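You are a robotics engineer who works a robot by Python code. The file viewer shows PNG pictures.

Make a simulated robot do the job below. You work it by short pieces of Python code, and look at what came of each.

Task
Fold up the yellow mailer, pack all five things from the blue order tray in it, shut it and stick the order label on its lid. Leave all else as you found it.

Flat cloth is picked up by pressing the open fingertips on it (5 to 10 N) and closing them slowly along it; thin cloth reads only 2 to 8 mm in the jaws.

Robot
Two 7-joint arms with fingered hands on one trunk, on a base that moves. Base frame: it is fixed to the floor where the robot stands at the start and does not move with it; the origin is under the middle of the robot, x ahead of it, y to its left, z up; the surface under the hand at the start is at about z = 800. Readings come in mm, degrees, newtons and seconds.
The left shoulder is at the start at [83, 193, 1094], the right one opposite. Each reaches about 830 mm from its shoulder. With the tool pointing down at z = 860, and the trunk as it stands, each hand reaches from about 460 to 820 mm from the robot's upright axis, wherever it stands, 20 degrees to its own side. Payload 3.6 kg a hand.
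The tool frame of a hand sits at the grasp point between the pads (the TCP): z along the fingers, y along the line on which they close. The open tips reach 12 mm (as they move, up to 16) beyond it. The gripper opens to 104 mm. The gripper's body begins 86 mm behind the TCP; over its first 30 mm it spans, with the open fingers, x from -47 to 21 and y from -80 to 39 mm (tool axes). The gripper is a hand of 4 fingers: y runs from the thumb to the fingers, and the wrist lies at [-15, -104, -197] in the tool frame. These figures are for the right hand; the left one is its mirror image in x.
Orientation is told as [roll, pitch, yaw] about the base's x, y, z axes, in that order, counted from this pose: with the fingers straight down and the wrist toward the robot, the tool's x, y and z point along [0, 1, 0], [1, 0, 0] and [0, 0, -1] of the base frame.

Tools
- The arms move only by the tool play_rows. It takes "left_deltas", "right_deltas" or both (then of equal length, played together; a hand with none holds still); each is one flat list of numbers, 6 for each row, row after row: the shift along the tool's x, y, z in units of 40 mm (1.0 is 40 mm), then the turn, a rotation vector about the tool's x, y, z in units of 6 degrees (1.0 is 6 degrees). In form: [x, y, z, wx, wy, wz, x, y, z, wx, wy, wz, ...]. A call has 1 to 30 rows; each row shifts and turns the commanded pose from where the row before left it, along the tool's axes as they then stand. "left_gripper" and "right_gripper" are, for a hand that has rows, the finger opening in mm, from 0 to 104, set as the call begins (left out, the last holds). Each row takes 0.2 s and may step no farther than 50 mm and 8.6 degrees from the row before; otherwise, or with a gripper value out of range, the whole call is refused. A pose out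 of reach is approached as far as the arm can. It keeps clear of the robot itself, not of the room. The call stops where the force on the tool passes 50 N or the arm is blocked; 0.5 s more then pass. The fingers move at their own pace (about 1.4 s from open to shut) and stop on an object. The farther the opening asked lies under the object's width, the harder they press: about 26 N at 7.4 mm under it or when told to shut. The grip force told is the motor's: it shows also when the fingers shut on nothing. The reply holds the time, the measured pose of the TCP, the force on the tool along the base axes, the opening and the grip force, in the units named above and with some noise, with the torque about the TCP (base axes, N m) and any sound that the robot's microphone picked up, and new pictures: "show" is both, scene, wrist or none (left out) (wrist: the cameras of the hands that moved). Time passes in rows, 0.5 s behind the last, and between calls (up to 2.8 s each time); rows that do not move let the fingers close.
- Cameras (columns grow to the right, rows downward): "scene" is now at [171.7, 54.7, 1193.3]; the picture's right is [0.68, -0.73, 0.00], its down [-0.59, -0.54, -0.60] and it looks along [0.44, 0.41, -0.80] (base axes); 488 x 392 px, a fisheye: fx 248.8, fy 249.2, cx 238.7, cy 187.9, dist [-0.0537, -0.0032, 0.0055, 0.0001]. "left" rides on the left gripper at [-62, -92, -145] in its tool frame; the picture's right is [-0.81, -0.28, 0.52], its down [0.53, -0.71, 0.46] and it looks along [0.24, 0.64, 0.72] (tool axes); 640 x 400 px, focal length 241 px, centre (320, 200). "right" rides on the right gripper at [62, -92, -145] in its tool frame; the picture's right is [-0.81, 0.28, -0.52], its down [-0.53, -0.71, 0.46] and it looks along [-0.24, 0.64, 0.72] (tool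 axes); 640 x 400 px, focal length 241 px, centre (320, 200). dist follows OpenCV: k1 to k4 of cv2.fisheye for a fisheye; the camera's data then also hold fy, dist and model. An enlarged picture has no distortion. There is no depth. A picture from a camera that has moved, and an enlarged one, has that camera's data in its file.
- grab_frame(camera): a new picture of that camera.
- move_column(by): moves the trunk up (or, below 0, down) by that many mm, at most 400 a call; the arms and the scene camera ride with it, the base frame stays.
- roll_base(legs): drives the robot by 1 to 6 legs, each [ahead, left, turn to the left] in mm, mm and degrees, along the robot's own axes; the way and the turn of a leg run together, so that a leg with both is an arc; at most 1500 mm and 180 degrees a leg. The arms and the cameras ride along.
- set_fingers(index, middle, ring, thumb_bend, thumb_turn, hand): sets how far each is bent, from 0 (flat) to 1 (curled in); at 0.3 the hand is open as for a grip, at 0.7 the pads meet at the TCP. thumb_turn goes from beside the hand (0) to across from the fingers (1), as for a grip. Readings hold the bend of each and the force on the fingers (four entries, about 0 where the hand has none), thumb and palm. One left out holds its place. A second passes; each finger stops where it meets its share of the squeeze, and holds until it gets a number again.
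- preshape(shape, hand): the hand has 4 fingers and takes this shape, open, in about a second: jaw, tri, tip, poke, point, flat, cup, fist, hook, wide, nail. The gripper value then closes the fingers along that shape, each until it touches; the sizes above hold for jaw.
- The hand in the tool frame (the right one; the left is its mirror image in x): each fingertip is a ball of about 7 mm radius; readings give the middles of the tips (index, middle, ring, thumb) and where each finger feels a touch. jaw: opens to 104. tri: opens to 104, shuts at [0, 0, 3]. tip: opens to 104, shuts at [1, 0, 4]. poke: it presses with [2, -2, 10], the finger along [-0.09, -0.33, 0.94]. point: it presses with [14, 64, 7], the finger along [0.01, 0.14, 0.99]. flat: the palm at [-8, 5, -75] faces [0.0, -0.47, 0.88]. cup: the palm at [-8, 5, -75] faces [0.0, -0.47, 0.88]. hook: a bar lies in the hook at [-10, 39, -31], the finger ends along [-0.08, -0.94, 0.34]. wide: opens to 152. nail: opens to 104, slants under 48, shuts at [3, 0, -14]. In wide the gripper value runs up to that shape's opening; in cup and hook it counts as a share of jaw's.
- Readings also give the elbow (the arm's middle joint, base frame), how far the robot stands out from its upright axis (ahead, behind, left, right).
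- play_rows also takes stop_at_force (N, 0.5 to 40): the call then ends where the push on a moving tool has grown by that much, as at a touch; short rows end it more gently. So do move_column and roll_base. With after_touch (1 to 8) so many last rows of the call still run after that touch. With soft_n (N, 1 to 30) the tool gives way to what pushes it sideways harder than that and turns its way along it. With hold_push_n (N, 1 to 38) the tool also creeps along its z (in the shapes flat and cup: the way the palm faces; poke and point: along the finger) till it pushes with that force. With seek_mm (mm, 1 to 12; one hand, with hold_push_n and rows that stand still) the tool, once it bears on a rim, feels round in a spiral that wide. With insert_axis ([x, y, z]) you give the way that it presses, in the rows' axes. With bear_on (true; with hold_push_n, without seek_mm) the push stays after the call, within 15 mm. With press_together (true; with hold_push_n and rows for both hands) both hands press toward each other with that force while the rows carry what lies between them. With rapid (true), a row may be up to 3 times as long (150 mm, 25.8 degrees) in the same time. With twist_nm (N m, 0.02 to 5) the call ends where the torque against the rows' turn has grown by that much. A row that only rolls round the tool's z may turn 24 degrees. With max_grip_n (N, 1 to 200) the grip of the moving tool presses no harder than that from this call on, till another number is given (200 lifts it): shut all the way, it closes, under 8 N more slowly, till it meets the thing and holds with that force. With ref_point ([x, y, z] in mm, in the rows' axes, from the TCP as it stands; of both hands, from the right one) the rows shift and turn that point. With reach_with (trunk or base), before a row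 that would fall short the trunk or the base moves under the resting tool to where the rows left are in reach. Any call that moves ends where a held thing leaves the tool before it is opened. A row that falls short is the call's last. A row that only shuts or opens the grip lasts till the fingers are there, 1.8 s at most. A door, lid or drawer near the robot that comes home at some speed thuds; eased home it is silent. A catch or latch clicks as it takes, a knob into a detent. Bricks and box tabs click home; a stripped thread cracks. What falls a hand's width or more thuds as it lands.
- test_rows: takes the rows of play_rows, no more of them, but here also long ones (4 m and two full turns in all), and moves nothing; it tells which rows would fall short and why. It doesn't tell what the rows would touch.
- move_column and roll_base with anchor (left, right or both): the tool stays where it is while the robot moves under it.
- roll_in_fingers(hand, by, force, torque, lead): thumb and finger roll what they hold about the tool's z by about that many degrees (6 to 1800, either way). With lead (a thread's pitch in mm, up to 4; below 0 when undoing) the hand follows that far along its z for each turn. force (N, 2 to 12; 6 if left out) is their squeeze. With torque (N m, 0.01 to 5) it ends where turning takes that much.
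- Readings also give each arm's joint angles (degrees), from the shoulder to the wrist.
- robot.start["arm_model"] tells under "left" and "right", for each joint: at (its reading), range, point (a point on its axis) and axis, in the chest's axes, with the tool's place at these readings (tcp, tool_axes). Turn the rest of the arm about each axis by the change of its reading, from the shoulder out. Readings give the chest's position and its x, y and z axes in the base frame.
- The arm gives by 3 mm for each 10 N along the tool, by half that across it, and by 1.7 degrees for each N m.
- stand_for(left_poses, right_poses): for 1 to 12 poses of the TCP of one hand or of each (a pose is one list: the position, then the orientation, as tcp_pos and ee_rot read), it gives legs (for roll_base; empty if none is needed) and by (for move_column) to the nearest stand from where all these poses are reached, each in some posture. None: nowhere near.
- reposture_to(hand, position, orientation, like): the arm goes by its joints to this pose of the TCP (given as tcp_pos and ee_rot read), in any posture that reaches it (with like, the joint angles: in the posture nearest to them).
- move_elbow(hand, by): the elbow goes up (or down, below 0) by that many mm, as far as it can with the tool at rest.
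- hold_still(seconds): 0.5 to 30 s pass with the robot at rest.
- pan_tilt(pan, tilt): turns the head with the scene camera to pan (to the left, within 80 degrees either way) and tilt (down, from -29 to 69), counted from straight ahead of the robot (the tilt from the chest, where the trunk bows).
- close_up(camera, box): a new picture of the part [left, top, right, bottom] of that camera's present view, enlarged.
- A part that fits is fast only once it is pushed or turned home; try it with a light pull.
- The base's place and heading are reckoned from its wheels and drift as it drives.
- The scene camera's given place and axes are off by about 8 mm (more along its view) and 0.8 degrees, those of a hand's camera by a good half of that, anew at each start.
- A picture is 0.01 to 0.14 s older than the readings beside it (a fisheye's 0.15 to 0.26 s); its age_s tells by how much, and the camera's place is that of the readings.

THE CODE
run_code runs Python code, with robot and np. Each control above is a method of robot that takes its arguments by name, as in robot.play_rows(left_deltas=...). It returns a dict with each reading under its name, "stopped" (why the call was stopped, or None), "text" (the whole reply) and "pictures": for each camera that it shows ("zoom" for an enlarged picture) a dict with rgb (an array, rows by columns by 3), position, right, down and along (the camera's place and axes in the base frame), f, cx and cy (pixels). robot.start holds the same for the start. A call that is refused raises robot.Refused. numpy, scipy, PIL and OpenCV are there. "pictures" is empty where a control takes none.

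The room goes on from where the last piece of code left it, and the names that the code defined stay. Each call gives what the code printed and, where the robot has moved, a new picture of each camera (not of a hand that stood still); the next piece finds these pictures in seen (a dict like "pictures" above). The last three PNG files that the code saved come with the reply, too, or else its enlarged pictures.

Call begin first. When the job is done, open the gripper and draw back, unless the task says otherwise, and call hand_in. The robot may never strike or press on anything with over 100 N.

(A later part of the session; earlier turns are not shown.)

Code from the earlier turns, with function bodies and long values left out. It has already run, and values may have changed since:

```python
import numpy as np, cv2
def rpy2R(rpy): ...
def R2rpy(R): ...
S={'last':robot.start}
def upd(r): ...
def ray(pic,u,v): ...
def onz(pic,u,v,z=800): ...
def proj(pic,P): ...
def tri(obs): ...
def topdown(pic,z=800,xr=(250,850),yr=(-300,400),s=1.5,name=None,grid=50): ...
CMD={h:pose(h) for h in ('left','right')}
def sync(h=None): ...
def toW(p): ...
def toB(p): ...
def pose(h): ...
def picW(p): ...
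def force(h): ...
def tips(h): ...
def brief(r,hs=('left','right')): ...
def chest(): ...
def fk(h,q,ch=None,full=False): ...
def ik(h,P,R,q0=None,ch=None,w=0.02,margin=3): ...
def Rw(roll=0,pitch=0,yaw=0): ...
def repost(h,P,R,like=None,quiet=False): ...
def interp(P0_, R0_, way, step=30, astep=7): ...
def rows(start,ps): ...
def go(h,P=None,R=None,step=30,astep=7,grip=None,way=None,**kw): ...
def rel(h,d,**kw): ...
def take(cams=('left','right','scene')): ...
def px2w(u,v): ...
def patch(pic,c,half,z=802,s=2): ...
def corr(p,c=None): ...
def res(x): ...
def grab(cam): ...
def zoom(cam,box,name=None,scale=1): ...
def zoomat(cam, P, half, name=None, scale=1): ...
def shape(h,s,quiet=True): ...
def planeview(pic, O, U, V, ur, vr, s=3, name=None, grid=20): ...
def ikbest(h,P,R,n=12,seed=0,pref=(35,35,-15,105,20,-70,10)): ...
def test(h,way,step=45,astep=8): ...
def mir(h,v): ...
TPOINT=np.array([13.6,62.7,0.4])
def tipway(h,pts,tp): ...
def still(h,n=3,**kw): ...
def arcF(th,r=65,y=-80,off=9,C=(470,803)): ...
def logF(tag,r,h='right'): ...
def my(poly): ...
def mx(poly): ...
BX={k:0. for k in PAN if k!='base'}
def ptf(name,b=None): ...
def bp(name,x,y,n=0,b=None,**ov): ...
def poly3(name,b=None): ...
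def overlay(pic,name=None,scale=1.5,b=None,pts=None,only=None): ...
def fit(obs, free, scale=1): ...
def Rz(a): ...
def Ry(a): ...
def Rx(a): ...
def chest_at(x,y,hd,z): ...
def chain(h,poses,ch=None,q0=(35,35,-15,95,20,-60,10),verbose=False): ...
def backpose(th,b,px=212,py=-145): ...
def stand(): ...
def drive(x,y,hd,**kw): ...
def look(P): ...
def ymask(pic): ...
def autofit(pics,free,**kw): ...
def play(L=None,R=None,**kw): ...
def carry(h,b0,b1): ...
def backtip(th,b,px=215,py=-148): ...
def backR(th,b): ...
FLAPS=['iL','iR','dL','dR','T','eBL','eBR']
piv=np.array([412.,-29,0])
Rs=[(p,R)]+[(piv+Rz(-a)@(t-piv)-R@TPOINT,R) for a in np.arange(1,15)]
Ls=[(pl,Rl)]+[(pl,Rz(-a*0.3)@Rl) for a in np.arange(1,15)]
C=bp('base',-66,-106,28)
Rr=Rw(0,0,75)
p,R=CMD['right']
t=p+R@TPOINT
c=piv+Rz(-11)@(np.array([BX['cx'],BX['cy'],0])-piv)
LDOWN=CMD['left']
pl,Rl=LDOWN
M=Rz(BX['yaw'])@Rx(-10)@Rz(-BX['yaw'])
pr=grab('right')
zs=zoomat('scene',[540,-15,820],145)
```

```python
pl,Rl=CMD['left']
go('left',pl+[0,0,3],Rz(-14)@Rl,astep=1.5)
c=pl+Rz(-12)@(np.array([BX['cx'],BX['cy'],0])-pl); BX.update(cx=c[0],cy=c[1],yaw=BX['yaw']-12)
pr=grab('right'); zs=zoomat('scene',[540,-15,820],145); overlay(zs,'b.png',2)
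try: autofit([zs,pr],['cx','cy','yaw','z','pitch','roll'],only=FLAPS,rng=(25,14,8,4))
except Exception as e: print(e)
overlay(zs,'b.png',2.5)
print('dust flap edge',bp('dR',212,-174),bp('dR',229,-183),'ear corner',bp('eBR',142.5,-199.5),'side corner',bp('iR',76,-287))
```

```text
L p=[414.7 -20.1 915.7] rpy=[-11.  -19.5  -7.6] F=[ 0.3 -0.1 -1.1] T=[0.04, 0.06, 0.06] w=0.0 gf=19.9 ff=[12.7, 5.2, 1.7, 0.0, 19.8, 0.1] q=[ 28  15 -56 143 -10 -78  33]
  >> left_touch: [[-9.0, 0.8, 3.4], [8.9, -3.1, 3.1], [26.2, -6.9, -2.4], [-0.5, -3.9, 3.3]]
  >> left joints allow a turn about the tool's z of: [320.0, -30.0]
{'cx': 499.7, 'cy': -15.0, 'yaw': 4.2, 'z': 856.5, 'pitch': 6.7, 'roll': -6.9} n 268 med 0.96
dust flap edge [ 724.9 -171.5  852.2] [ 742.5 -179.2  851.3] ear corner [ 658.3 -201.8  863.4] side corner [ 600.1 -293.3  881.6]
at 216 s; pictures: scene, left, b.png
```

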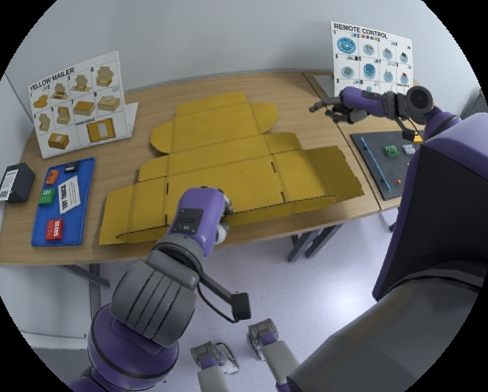

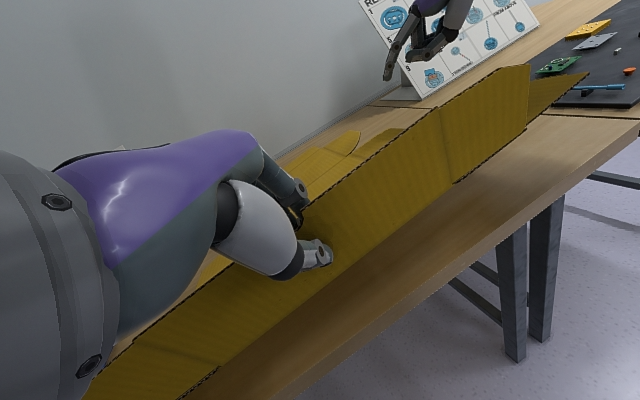

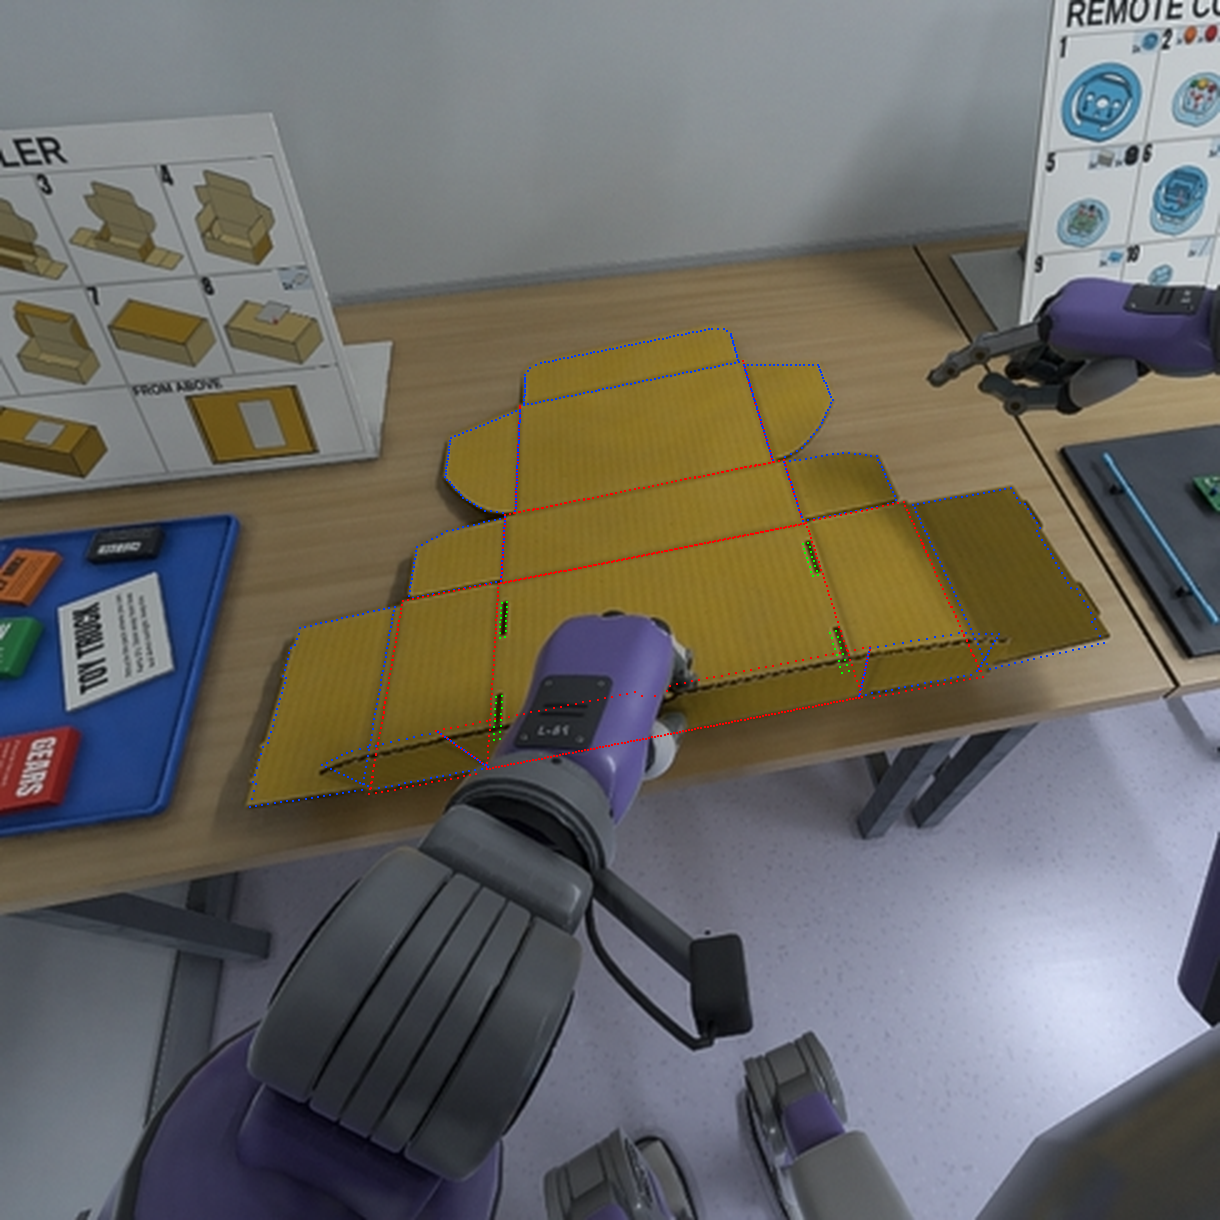

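```python
BFLAT=dict(BX,z=802.3,pitch=0.,roll=0.)
def backR(th,b):
    pit=np.interp(th,[0,30,60,125],[-38,-50,-48,-42]); psi=np.interp(th,[0,45,90,125],[73,74,80,76]); return Rz(b['yaw'])@Rw(0,pit,psi)
Rr=backR(0,BX); fdir=Rz(BX['yaw']+73)@[1,0,0]
E=bp('dR',215,-175); E[2]=829
way=tipway('right',[(E-fdir*60+[0,0,60],Rr),(E-fdir*35,Rr),(E+fdir*16,Rr)],TPOINT)
test('right',way+tipway('right',[(bp('dR',222,-135,-9,BFLAT,B=t),backR(t,BFLAT)) for t in (30,45,70,95,125)],TPOINT))
go('right',way=way[:2],step=15); r=go('right',way=way[2:],step=5); print(tips('right'))
zs=zoomat('scene',E,70); overlay(zs,'a.png',2); zr=zoomat('right',E,100,'b.png',1.5)
```

```text
right hand would fall short: row 2, 3, 4 (row 2: the arm is stretched; short by 65.0 mm and 0.0 degrees; another posture of the arm reaches the last pose; with reach_with the robot looks for a place from which the rows are in reach)
right fingertips at the last pose, as now bent (base frame): [[517.0, -37.0, 923.0], [554.0, -124.0, 920.0], [569.0, -126.0, 923.0], [519.0, -79.0, 923.0]]
R p=[ 716.  -281.2  850.9] rpy=[ -0.4 -38.3  77.6] F=[ 0.5 -0.2  0.6] T=[-0.01, 0.0, -0.01] w=96.1 gf=0.0 ff=[0.0, 0.0, 0.0, 0.1, 0.0, 0.0] q=[  73   46  -13    9  114  -97 -115]
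  >> left_touch: [[-2.0, 1.2, 2.0], [8.1, -1.1, 2.9], [26.0, -6.0, -2.1], [1.2, -4.8, 4.3]]
  >> right hand out of reach, approached as far as the arm can: row 8 (row 8: the arm is stretched; short by 12.0 mm and 0.0 degrees)
  >> right joints allow a turn about the tool's z of: [0.0, 0.0]
R p=[ 721.1 -248.2  826.7] rpy=[ -0.3 -38.   77.5] F=[ 0.1  0.2 -0.7] T=[0.03, 0.01, -0.01] w=96.1 gf=0.0 ff=[0.0, 0.0, 0.1, 0.1, 0.0, 0.0] q=[  70   42  -10   13  113  -93 -114]
  >> left_touch: [[-4.3, 0.4, 2.3], [6.4, -0.9, 3.0], [26.0, -5.9, -2.0], [2.4, -4.1, 3.5]]
  >> right hand out of reach, approached as far as the arm can: row 10 (row 10: the arm is stretched; short by 6.0 mm and 0.0 degrees)
  >> right joints allow a turn about the tool's z of: [0.0, 0.0]
[[ 718.1 -197.9  865.1]
 [ 721.4 -291.4  867.7]
 [ 734.8 -298.4  870.4]
 [ 705.1 -236.6  867.1]]
at 221 s; pictures: scene, right, a.png, b.png
```

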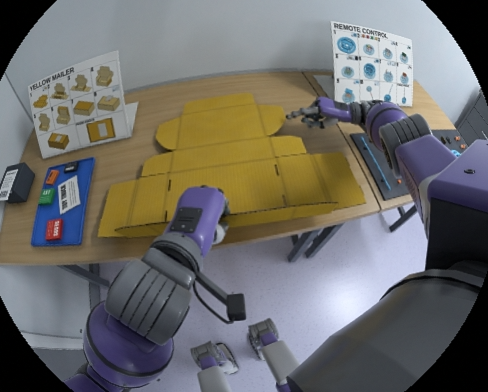

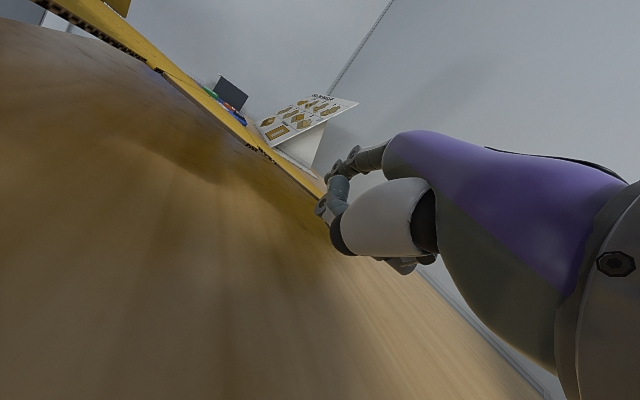

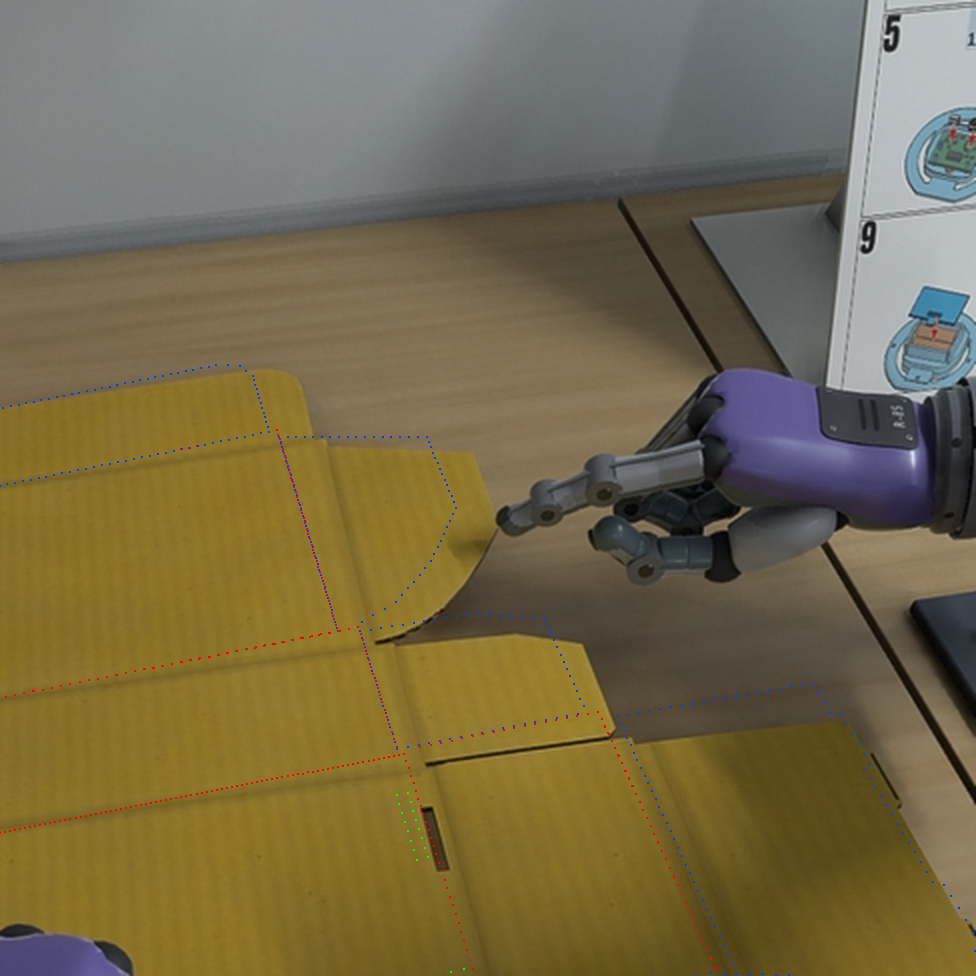

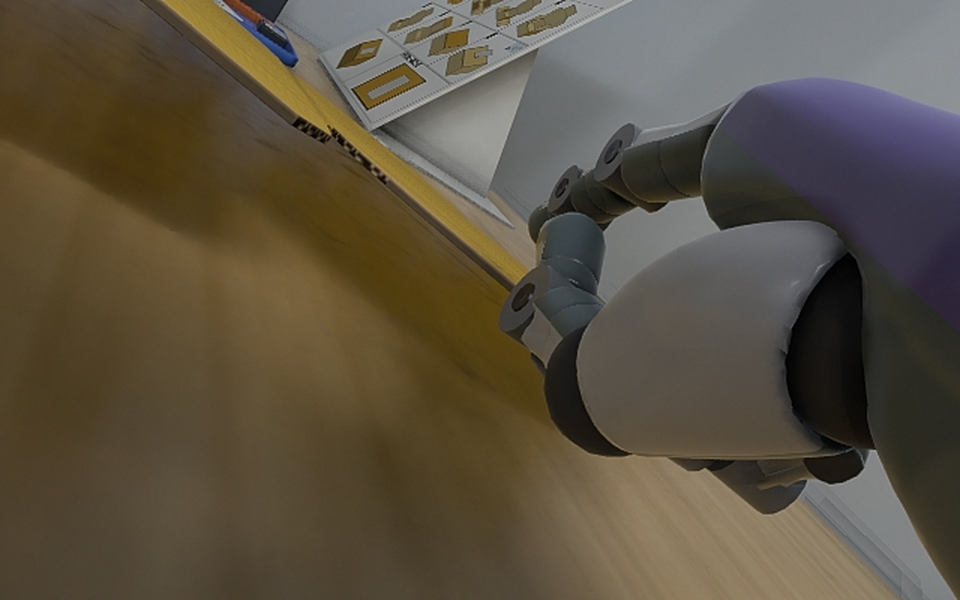

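```python
print(stand(),chest()[0])
def RHold(b,lean=35): return Rz(b['yaw'])@Ry(-lean)@Rw(0,0,-90)
RP=way+tipway('right',[(bp('dR',222,-135,-9,BFLAT,B=t),backR(t,BFLAT)) for t in (30,45,70,95,125)],TPOINT)
LP=[CMD['left'],LDOWN,(bp('base',-10,-16,12,BFLAT),RHold(BFLAT))]
for x,y,hd,z in [(110,-110,35,1210),(120,-130,35,1210),(130,-120,40,1210),(140,-110,35,1230),(130,-150,40,1210),(150,-140,40,1240),(150,-150,45,1220)]:
    ch=chest_at(x,y,hd,z); print((x,y,hd,z),chain('left',LP,ch,q0=S['last']['left_joint angles']),chain('right',RP,ch,q0=[50,40,-10,55,95,-67,-81]))
ch=chest_at(130,-150,40,1210); chain('left',LP,ch,q0=S['last']['left_joint angles'],verbose=True); chain('right',RP,ch,q0=[50,40,-10,55,95,-67,-81],verbose=True)
```

```text
(array([ 86.3, -45.4]), 20.5) [ 131.2  -32.7 1205.8]
(110, -110, 35, 1210) (np.float64(15.6), 6) (np.float64(0.0), 30)
(120, -130, 35, 1210) (np.float64(27.0), 6) (np.float64(0.0), 27)
(130, -120, 40, 1210) (np.float64(20.5), 6) (np.float64(0.0), 27)
(140, -110, 35, 1230) (np.float64(26.2), 6) (np.float64(0.0), 30)
(130, -150, 40, 1210) (np.float64(19.0), 6) (np.float64(0.0), 24)
(150, -140, 40, 1240) (np.float64(10.8), 6) (np.float64(0.0), 28)
(150, -150, 45, 1220) (np.float64(13.3), 6) (np.float64(0.0), 23)
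   [414. -19. 915.] [ 41.  28. -55. 138.  24. -63.  26.] 11.5 2.5 elbow [ 47. 196. 933.] wrist [ 275.   66. 1054.]
   [411. -28. 844.] [ 25.  21. -64. 134. -17. -67.  32.] 0.0 0.0 elbow [ 11. 114. 901.] wrist [250. -18. 999.]
   [491. -32. 814.] [ 64.  22. -77. 109.  54. -48. -62.] 0.0 0.0 elbow [145. 230. 976.] wrist [383.  65. 984.]
   [ 717. -282.  851.] [  9.  38.  43.  73. 113. -82. -89.] 0.0 0.0 elbow [ 401. -444.  970.] wrist [ 687. -484.  942.]
   [ 722. -258.  791.] [ 16.  35.  37.  62. 110. -81. -98.] 0.0 0.0 elbow [ 416. -416.  957.] wrist [ 692. -460.  882.]
   [ 734. -208.  791.] [ 20.  33.  33.  65. 106. -76. -95.] 0.0 0.0 elbow [ 422. -395.  947.] wrist [ 703. -410.  882.]
   [ 722. -177.  817.] [ 21.  28.  35.  66. 113. -79. -98.] 0.0 0.0 elbow [ 410. -375.  932.] wrist [ 691. -393.  864.]
   [ 701. -179.  848.] [ 15.  27.  38.  79. 113. -76. -90.] 0.0 0.0 elbow [ 384. -391.  930.] wrist [ 672. -395.  899.]
   [ 654. -184.  886.] [  6.  25.  41.  95. 113. -76. -82.] 0.0 0.0 elbow [ 349. -415.  935.] wrist [ 638. -399.  943.]
   [ 596. -190.  899.] [ -3.  21.  45. 108. 113. -77. -78.] 0.0 0.0 elbow [ 301. -432.  940.] wrist [ 588. -403.  966.]
   [ 523. -197.  881.] [-14.  10.  47. 120. 110. -75. -80.] 0.0 0.0 elbow [ 214. -426.  950.] wrist [ 503. -407.  957.]
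at 221 s; pictures: none, as the robot has not moved
```

```python
sync('right'); go('right',CMD['right'][0]+[-30,-10,50],quiet=True)
drive(95,-95,34,anchor='both')
look([560,-60,820])
BX.update(roll=-4,yaw=2)
pr=grab('right'); zs=zoomat('scene',[540,-40,820],150)
try: autofit([zs,pr],['cx','cy','yaw','z','pitch','roll'],only=FLAPS,rng=(25,14,8,4))
except Exception as e: print(e)
overlay(zs,'b.png',2.5)
print('dust flap edge',bp('dR',212,-174),bp('dR',229,-183),'ear corner',bp('eBR',142.5,-199.5),'side corner',bp('iR',76,-287))
```

```text
L p=[414.  -17.7 915.9] rpy=[-11.  -19.5  -8.2] F=[-0.4  0.6 -0.7] T=[0.0, 0.0, 0.01] w=0.0 gf=19.6 ff=[9.6, 7.4, 1.7, 0.1, 18.8, 0.0] q=[ 29  16 -55 144  -8 -78  33]
R p=[ 692.3 -259.1  876.3] rpy=[ -0.3 -38.   77.5] F=[-0.7  0.2 -0.4] T=[-0.05, 0.01, -0.01] w=96.1 gf=0.0 ff=[0.0, 0.0, 0.0, 0.0, 0.0, 0.0] q=[ 42  50   1  56 123 -82 -94]
  >> left_touch: [[-5.6, 0.2, 1.8], [7.8, -3.0, 3.1], [26.2, -5.8, -0.3], [0.8, -4.0, 4.1]]
  >> cut short: leg 1
(array([ 90.8, -54.8]), 20.1)
{'cx': 502.4, 'cy': -18.1, 'yaw': 0.6, 'z': 857.3, 'pitch': 7.7, 'roll': -5.1} n 256 med 1.16
dust flap edge [ 716.5 -189.   844.3] [ 733.6 -197.8  842.8] ear corner [ 648.2 -215.2  855.8] side corner [ 584.3 -303.1  872.4]
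at 224 s; pictures: scene, right, b.png
```

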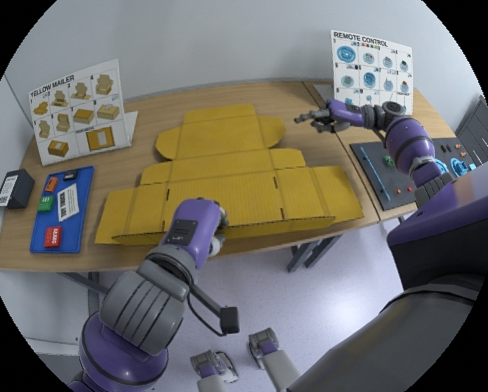

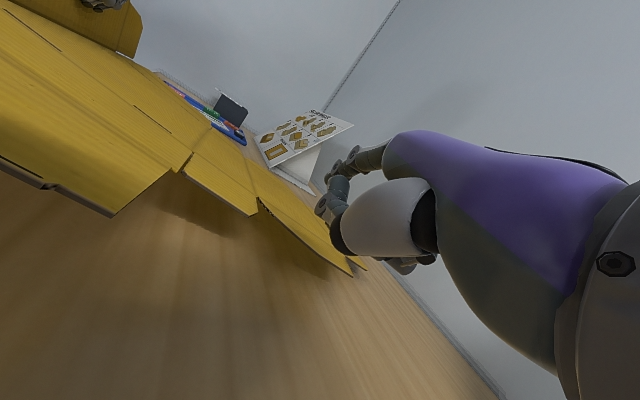

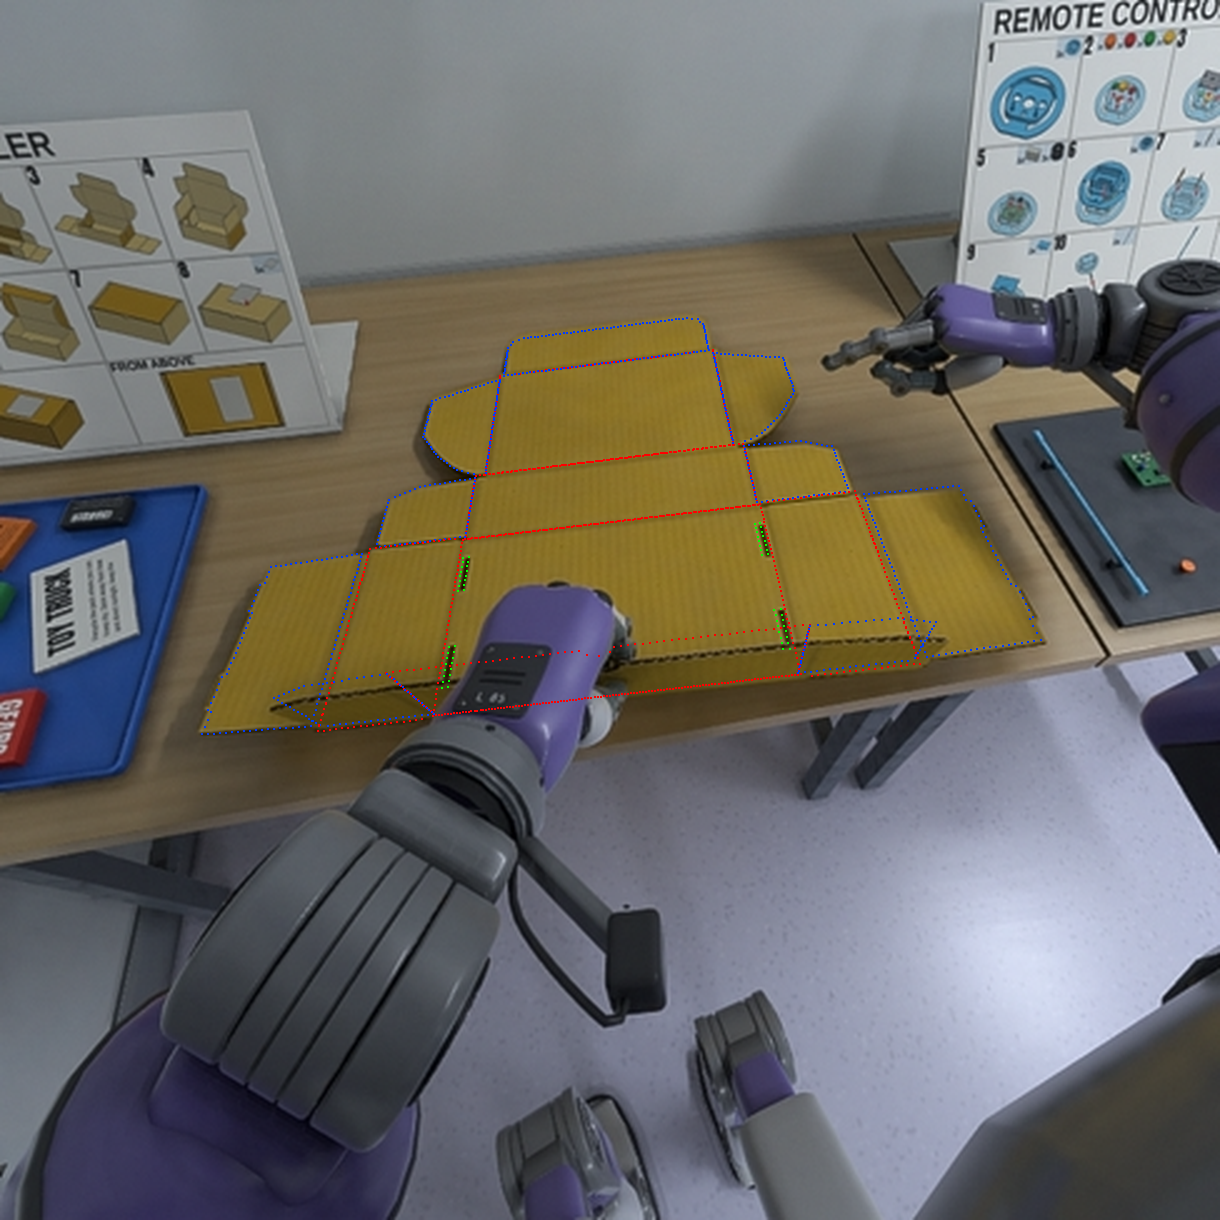

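```python
r=upd(robot.roll_base(legs=[[0,0,15]],anchor='both')); sync(); brief(r); print(stand())
if 'cut short' not in r['text']:
    r=upd(robot.roll_base(legs=[[0,-25,0]],anchor='both')); sync(); brief(r); print(stand())
look([560,-60,820])
pr=grab('right'); zs=zoomat('scene',[540,-40,820],150)
try: autofit([zs,pr],['cx','cy','yaw','z','pitch','roll'],only=FLAPS,rng=(25,14,8,4))
except Exception as e: print(e)
overlay(zs,'b.png',2.5)
print('dust flap edge',bp('dR',212,-174),bp('dR',229,-183),'ear corner',bp('eBR',142.5,-199.5),'side corner',bp('iR',76,-287))
```

```text
L p=[414.4 -18.7 914.6] rpy=[-10.9 -19.5  -7.8] F=[-0.1 -0.2 -1.6] T=[-0.01, 0.03, -0.03] w=0.0 gf=20.3 ff=[9.7, 7.5, 1.6, 0.1, 19.0, 0.0] q=[ 35   8 -62 136  -1 -77  27]
R p=[ 691.8 -257.4  876.5] rpy=[ -0.1 -38.   77.5] F=[ 0.7  0.6 -0.9] T=[0.0, -0.02, 0.04] w=96.1 gf=0.0 ff=[0.0, 0.0, 0.0, 0.0, 0.0, 0.1] q=[  8  55  30  61 133 -81 -97]
  >> left_touch: [[-5.5, 1.4, 2.3], [7.8, -2.6, 2.6], [26.0, -6.1, -1.3], [1.4, -4.0, 3.6]]
(array([ 89.7, -56.8]), 35.3)
L p=[414.5 -18.9 914.5] rpy=[-10.9 -19.5  -7.8] F=[ 0.2 -0.2 -0.5] T=[0.03, 0.03, 0.02] w=0.0 gf=20.2 ff=[9.7, 7.6, 1.5, 0.0, 18.9, 0.0] q=[ 34  13 -60 140   2 -76  26]
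R p=[ 691.9 -257.6  876.8] rpy=[ -0.1 -37.9  77.5] F=[-0.2 -0.4 -0.1] T=[-0.02, -0.0, 0.01] w=96.1 gf=0.1 ff=[0.1, 0.0, 0.0, 0.1, 0.0, 0.0] q=[  3  52  33  70 132 -77 -94]
  >> left_touch: [[-5.8, 0.8, 1.6], [7.5, -2.8, 2.7], [26.2, -5.8, -2.2], [1.3, -3.7, 4.3]]
(array([104.2, -74.3]), 35.1)
{'cx': 498.2, 'cy': -15.3, 'yaw': 1.3, 'z': 854.8, 'pitch': 7.1, 'roll': -4.4} n 228 med 1.15
dust flap edge [ 714.2 -184.   842.1] [ 731.3 -192.5  840.7] ear corner [ 646.  -210.9  852.6] side corner [ 582.9 -299.6  867.4]
at 229 s; pictures: scene, b.png
```

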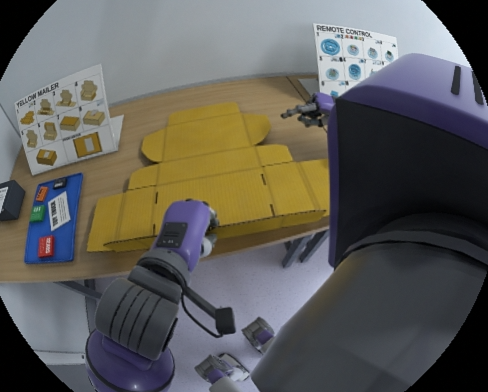

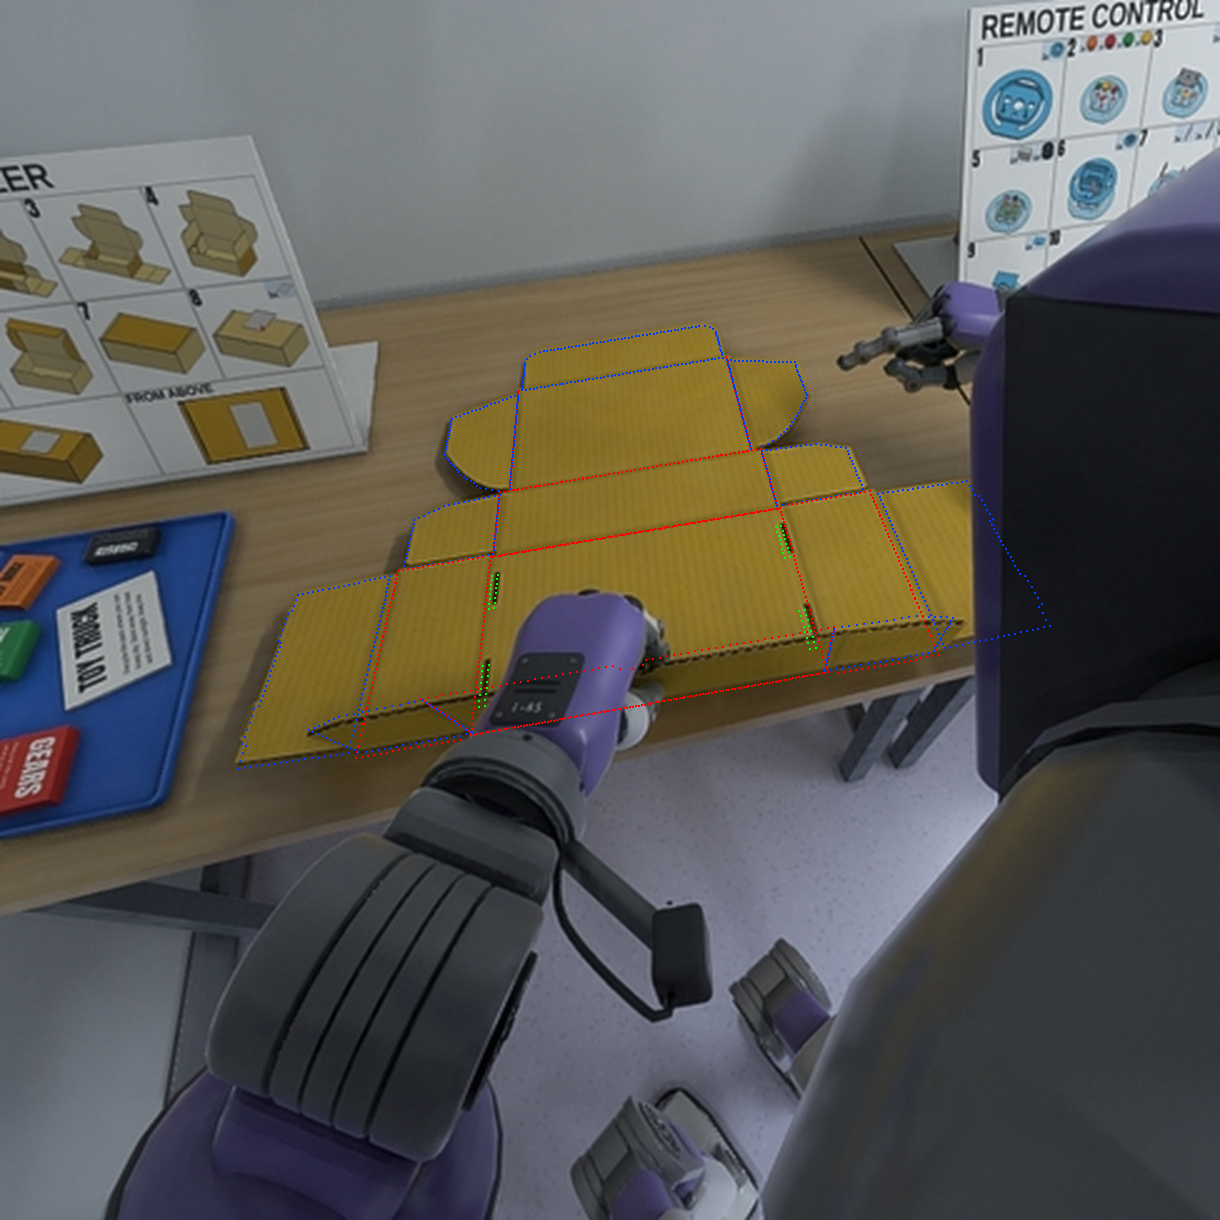

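```python
def test(h,way,verbose=True):
    ps=interp(*CMD[h],way,4000,170)
    r=robot.test_rows(**{h+'_deltas':rows(CMD[h],ps)}); ok='fall short' not in r['text']
    if verbose or not ok: print(r['text'].split('\n')[0])
    return ok
pl,Rl=CMD['left']; go('left',pl+[3,1,9],Rx(-5)@Rl,astep=1.5,step=4)
BX.update(roll=BX['roll']-3.5,z=BX['z']+5)
pr=grab('right'); zs=zoomat('scene',[540,-40,820],150); autofit([zs,pr],['cx','cy','yaw','z','pitch','roll'],only=FLAPS)
BFLAT=dict(BX,z=802.3,pitch=0.,roll=0.)
def backR(th,b):
    pit=np.interp(th,[0,25,45,125],[-33,-42,-48,-44]); psi=np.interp(th,[0,45,90,125],[73,76,84,80]); return Rz(b['yaw'])@Rw(0,pit,psi)
Rr=backR(0,BX); fdir=Rz(BX['yaw']+73)@[1,0,0]
E=bp('dR',217,-176); print(E); gap=E[2]-826; E[2]=826
ins=(gap-12)/0.8; print('insertion',ins)
way=tipway('right',[(E-fdir*45+[0,0,40],Rr),(E-fdir*30,Rr),(E+fdir*ins,Rr)],TPOINT)
if test('right',way+tipway('right',[(bp('dR',222,-135,-9,BFLAT,B=t),backR(t,BFLAT)) for t in (30,45,70,95,125)],TPOINT)):
    go('right',way=way[:2],step=15); r=go('right',way=way[2:],step=6); print(tips('right'),toW(r['right_elbow']))
    zs=zoomat('scene',E,70); overlay(zs,'a.png',2); zr=zoomat('right',E,100,'b.png',1.5)
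```

```text
L p=[416.9 -17.9 923.7] rpy=[-16.1 -20.1  -6.2] F=[-1.2 -0.  -0.1] T=[0.02, 0.03, -0.03] w=0.0 gf=20.0 ff=[9.9, 7.9, 1.3, 0.0, 19.2, 0.1] q=[ 34  13 -57 140   7 -73  28]
  >> left_touch: [[-6.2, 0.9, 1.9], [10.2, -2.4, 1.6], [25.9, -6.4, -1.8], [1.7, -3.4, 3.7]]
  >> left joints allow a turn about the tool's z of: [310.0, -30.0]
{'cx': 500.8, 'cy': -15.8, 'yaw': 1.9, 'z': 862.3, 'pitch': 7.2, 'roll': -8.6} n 220 med 1.21
[ 725.1 -182.4  861.3]
insertion 29.151706024926796
every row is in reach
R p=[ 716.1 -267.2  793.9] rpy=[ -0.1 -33.2  75.3] F=[ 0.8 -0.2 -0.8] T=[-0.02, 0.03, 0.0] w=96.1 gf=0.1 ff=[0.1, 0.0, 0.0, 0.0, 0.0, 0.1] q=[  20   50   20   48  124  -80 -105]
  >> left_touch: [[-5.9, 1.6, 3.3], [11.5, -3.5, 2.4], [25.9, -4.7, -1.6], [1.7, -4.0, 4.0]]
  >> right joints allow a turn about the tool's z of: [90.0, -30.0]
R p=[ 732.8 -208.5  793.2] rpy=[ -0.1 -33.2  75.3] F=[-0.8  0.2 -0.9] T=[0.03, -0.02, 0.0] w=0.2 gf=0.0 ff=[0.3, 0.0, 0.0, 0.0, 0.1, 0.1] q=[  24   48   15   55  123  -72 -100]
  >> left_touch: [[-9.7, 0.6, 3.1], [10.6, -4.2, 3.1], -, [-0.6, -3.5, 4.1]]
  >> right joints allow a turn about the tool's z of: [80.0, -40.0]
[[ 732.8 -153.5  827.9]
 [ 732.6 -248.3  837.5]
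 [ 745.8 -255.5  840.6]
 [ 718.2 -193.1  832.9]] [ 422.6 -376.9  991.9]
at 235 s; pictures: scene, right, left, a.png, b.png
```

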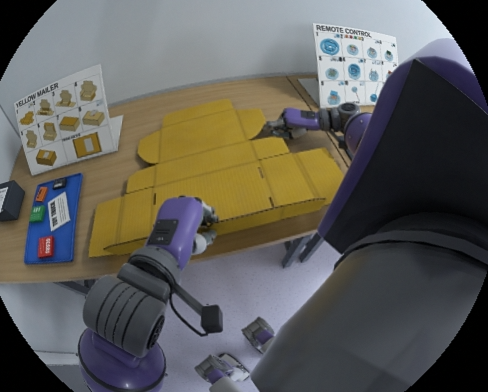

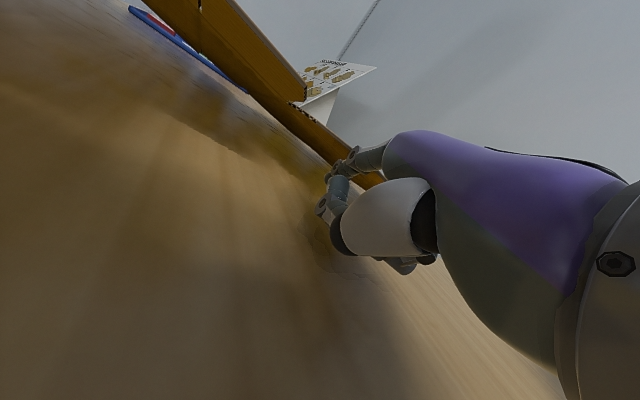

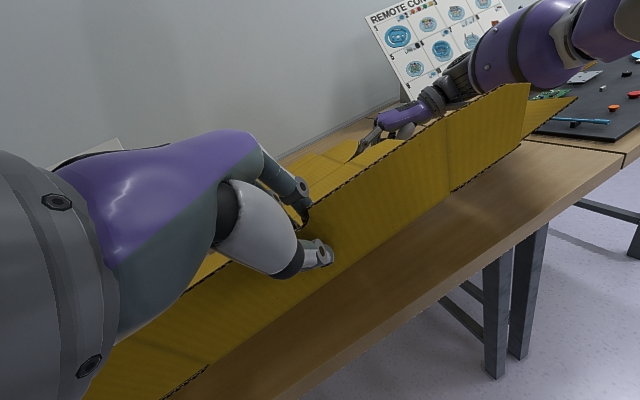

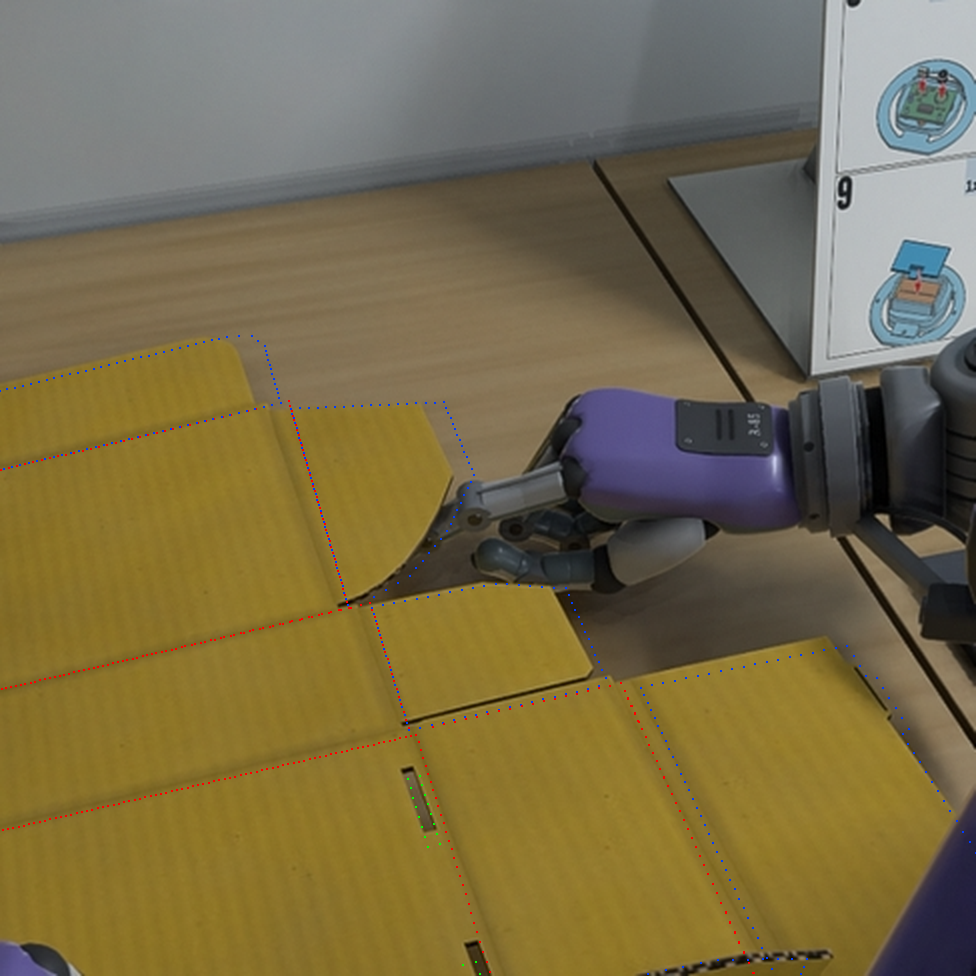

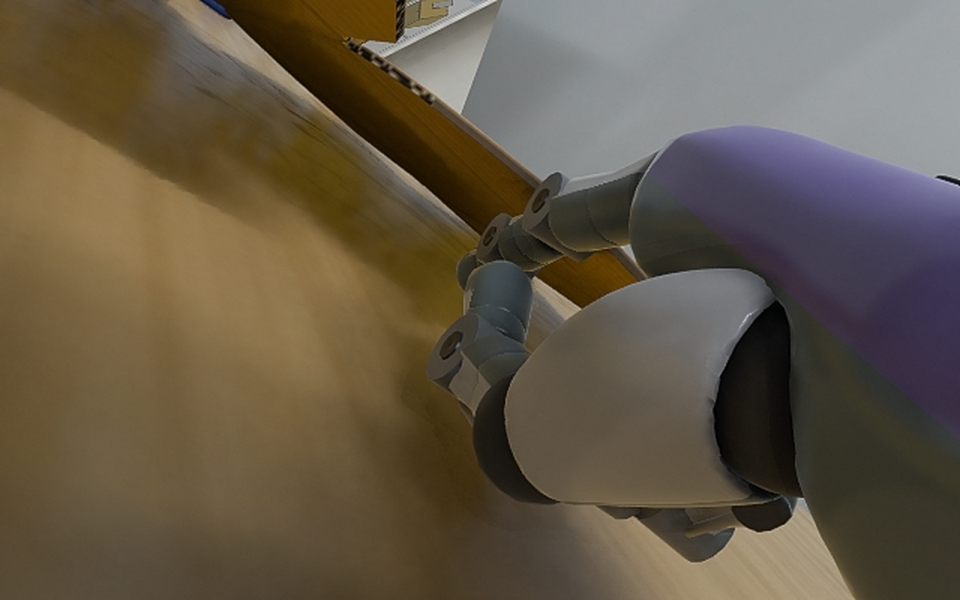

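```python
t0=tips('right')[0]; Ra=Rz(BX['yaw'])@Rw(0,-45,73)
r=go('right',way=tipway('right',[(t0+fdir*10+[0,0,28],Ra)],TPOINT),step=5,astep=2); print(tips('right'))
pl,Rl=CMD['left']
Ld=interp(pl,Rl,[([409,-24,848],Rw(-2,-22,-8))],step=6,astep=2)
t0=tips('right')[0]
Rd=[(t0+fdir*12*(i+1)/len(Ld)-Ra@TPOINT,Ra) for i in range(len(Ld))]
play(Ld,Rd)
BX.update(z=802.3+19,pitch=-13.,roll=0.,yaw=4)
pr=grab('right'); zs=zoomat('scene',[560,-40,820],150); overlay(zs,'a.png',2.5,pts=tips('right')[:1]); zr=zoomat('right',E,100,'b.png',1.5)
```

```text
R p=[ 737.2 -189.4  811.6] rpy=[ -0. -45.  75.] F=[-0.5  0.7 -0.7] T=[-0.01, -0.01, -0.04] w=0.2 gf=0.2 ff=[0.2, 0.0, 0.1, 0.0, 0.0, 0.0] q=[  28   44   18   49  128  -78 -105]
  >> left_touch: [[-2.8, 0.4, 2.0], [9.9, -3.4, 2.5], [26.3, -6.3, -2.8], [2.7, -4.9, 4.1]]
  >> right_touch: [[11.9, 59.2, -45.3], -, -, -]
  >> right joints allow a turn about the tool's z of: [100.0, -30.0]
[[ 736.9 -142.5  856.8]
 [ 734.7 -237.2  847.1]
 [ 747.7 -245.   849.3]
 [ 720.5 -182.   852.8]]
L p=[407.9 -25.5 848.5] rpy=[ -2.2 -21.6  -8. ] F=[-0.5 -0.2  0.3] T=[0.02, -0.02, 0.0] w=0.0 gf=19.5 ff=[9.8, 7.1, 0.7, 0.1, 17.7, 0.0] q=[ 25  15 -66 132 -17 -63  26]
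R p=[ 742.1 -175.8  812.8] rpy=[ -0. -45.  75.] F=[-0.5 -0.6 -0.2] T=[0.03, 0.02, 0.01] w=0.2 gf=0.1 ff=[0.6, 0.0, 0.1, 0.0, 0.0, 0.0] q=[  30   43   17   50  127  -77 -104]
  >> left_touch: [[-5.6, 0.0, 1.9], [9.8, -2.9, 3.5], [26.7, -7.0, -2.7], [1.7, -6.1, 2.5]]
  >> right_touch: [[14.0, 51.0, -56.0], -, -, -]
  >> left joints allow a turn about the tool's z of: [280.0, -20.0]
  >> right joints allow a turn about the tool's z of: [90.0, -30.0]
at 239 s; pictures: scene, right, left, a.png, b.png
```

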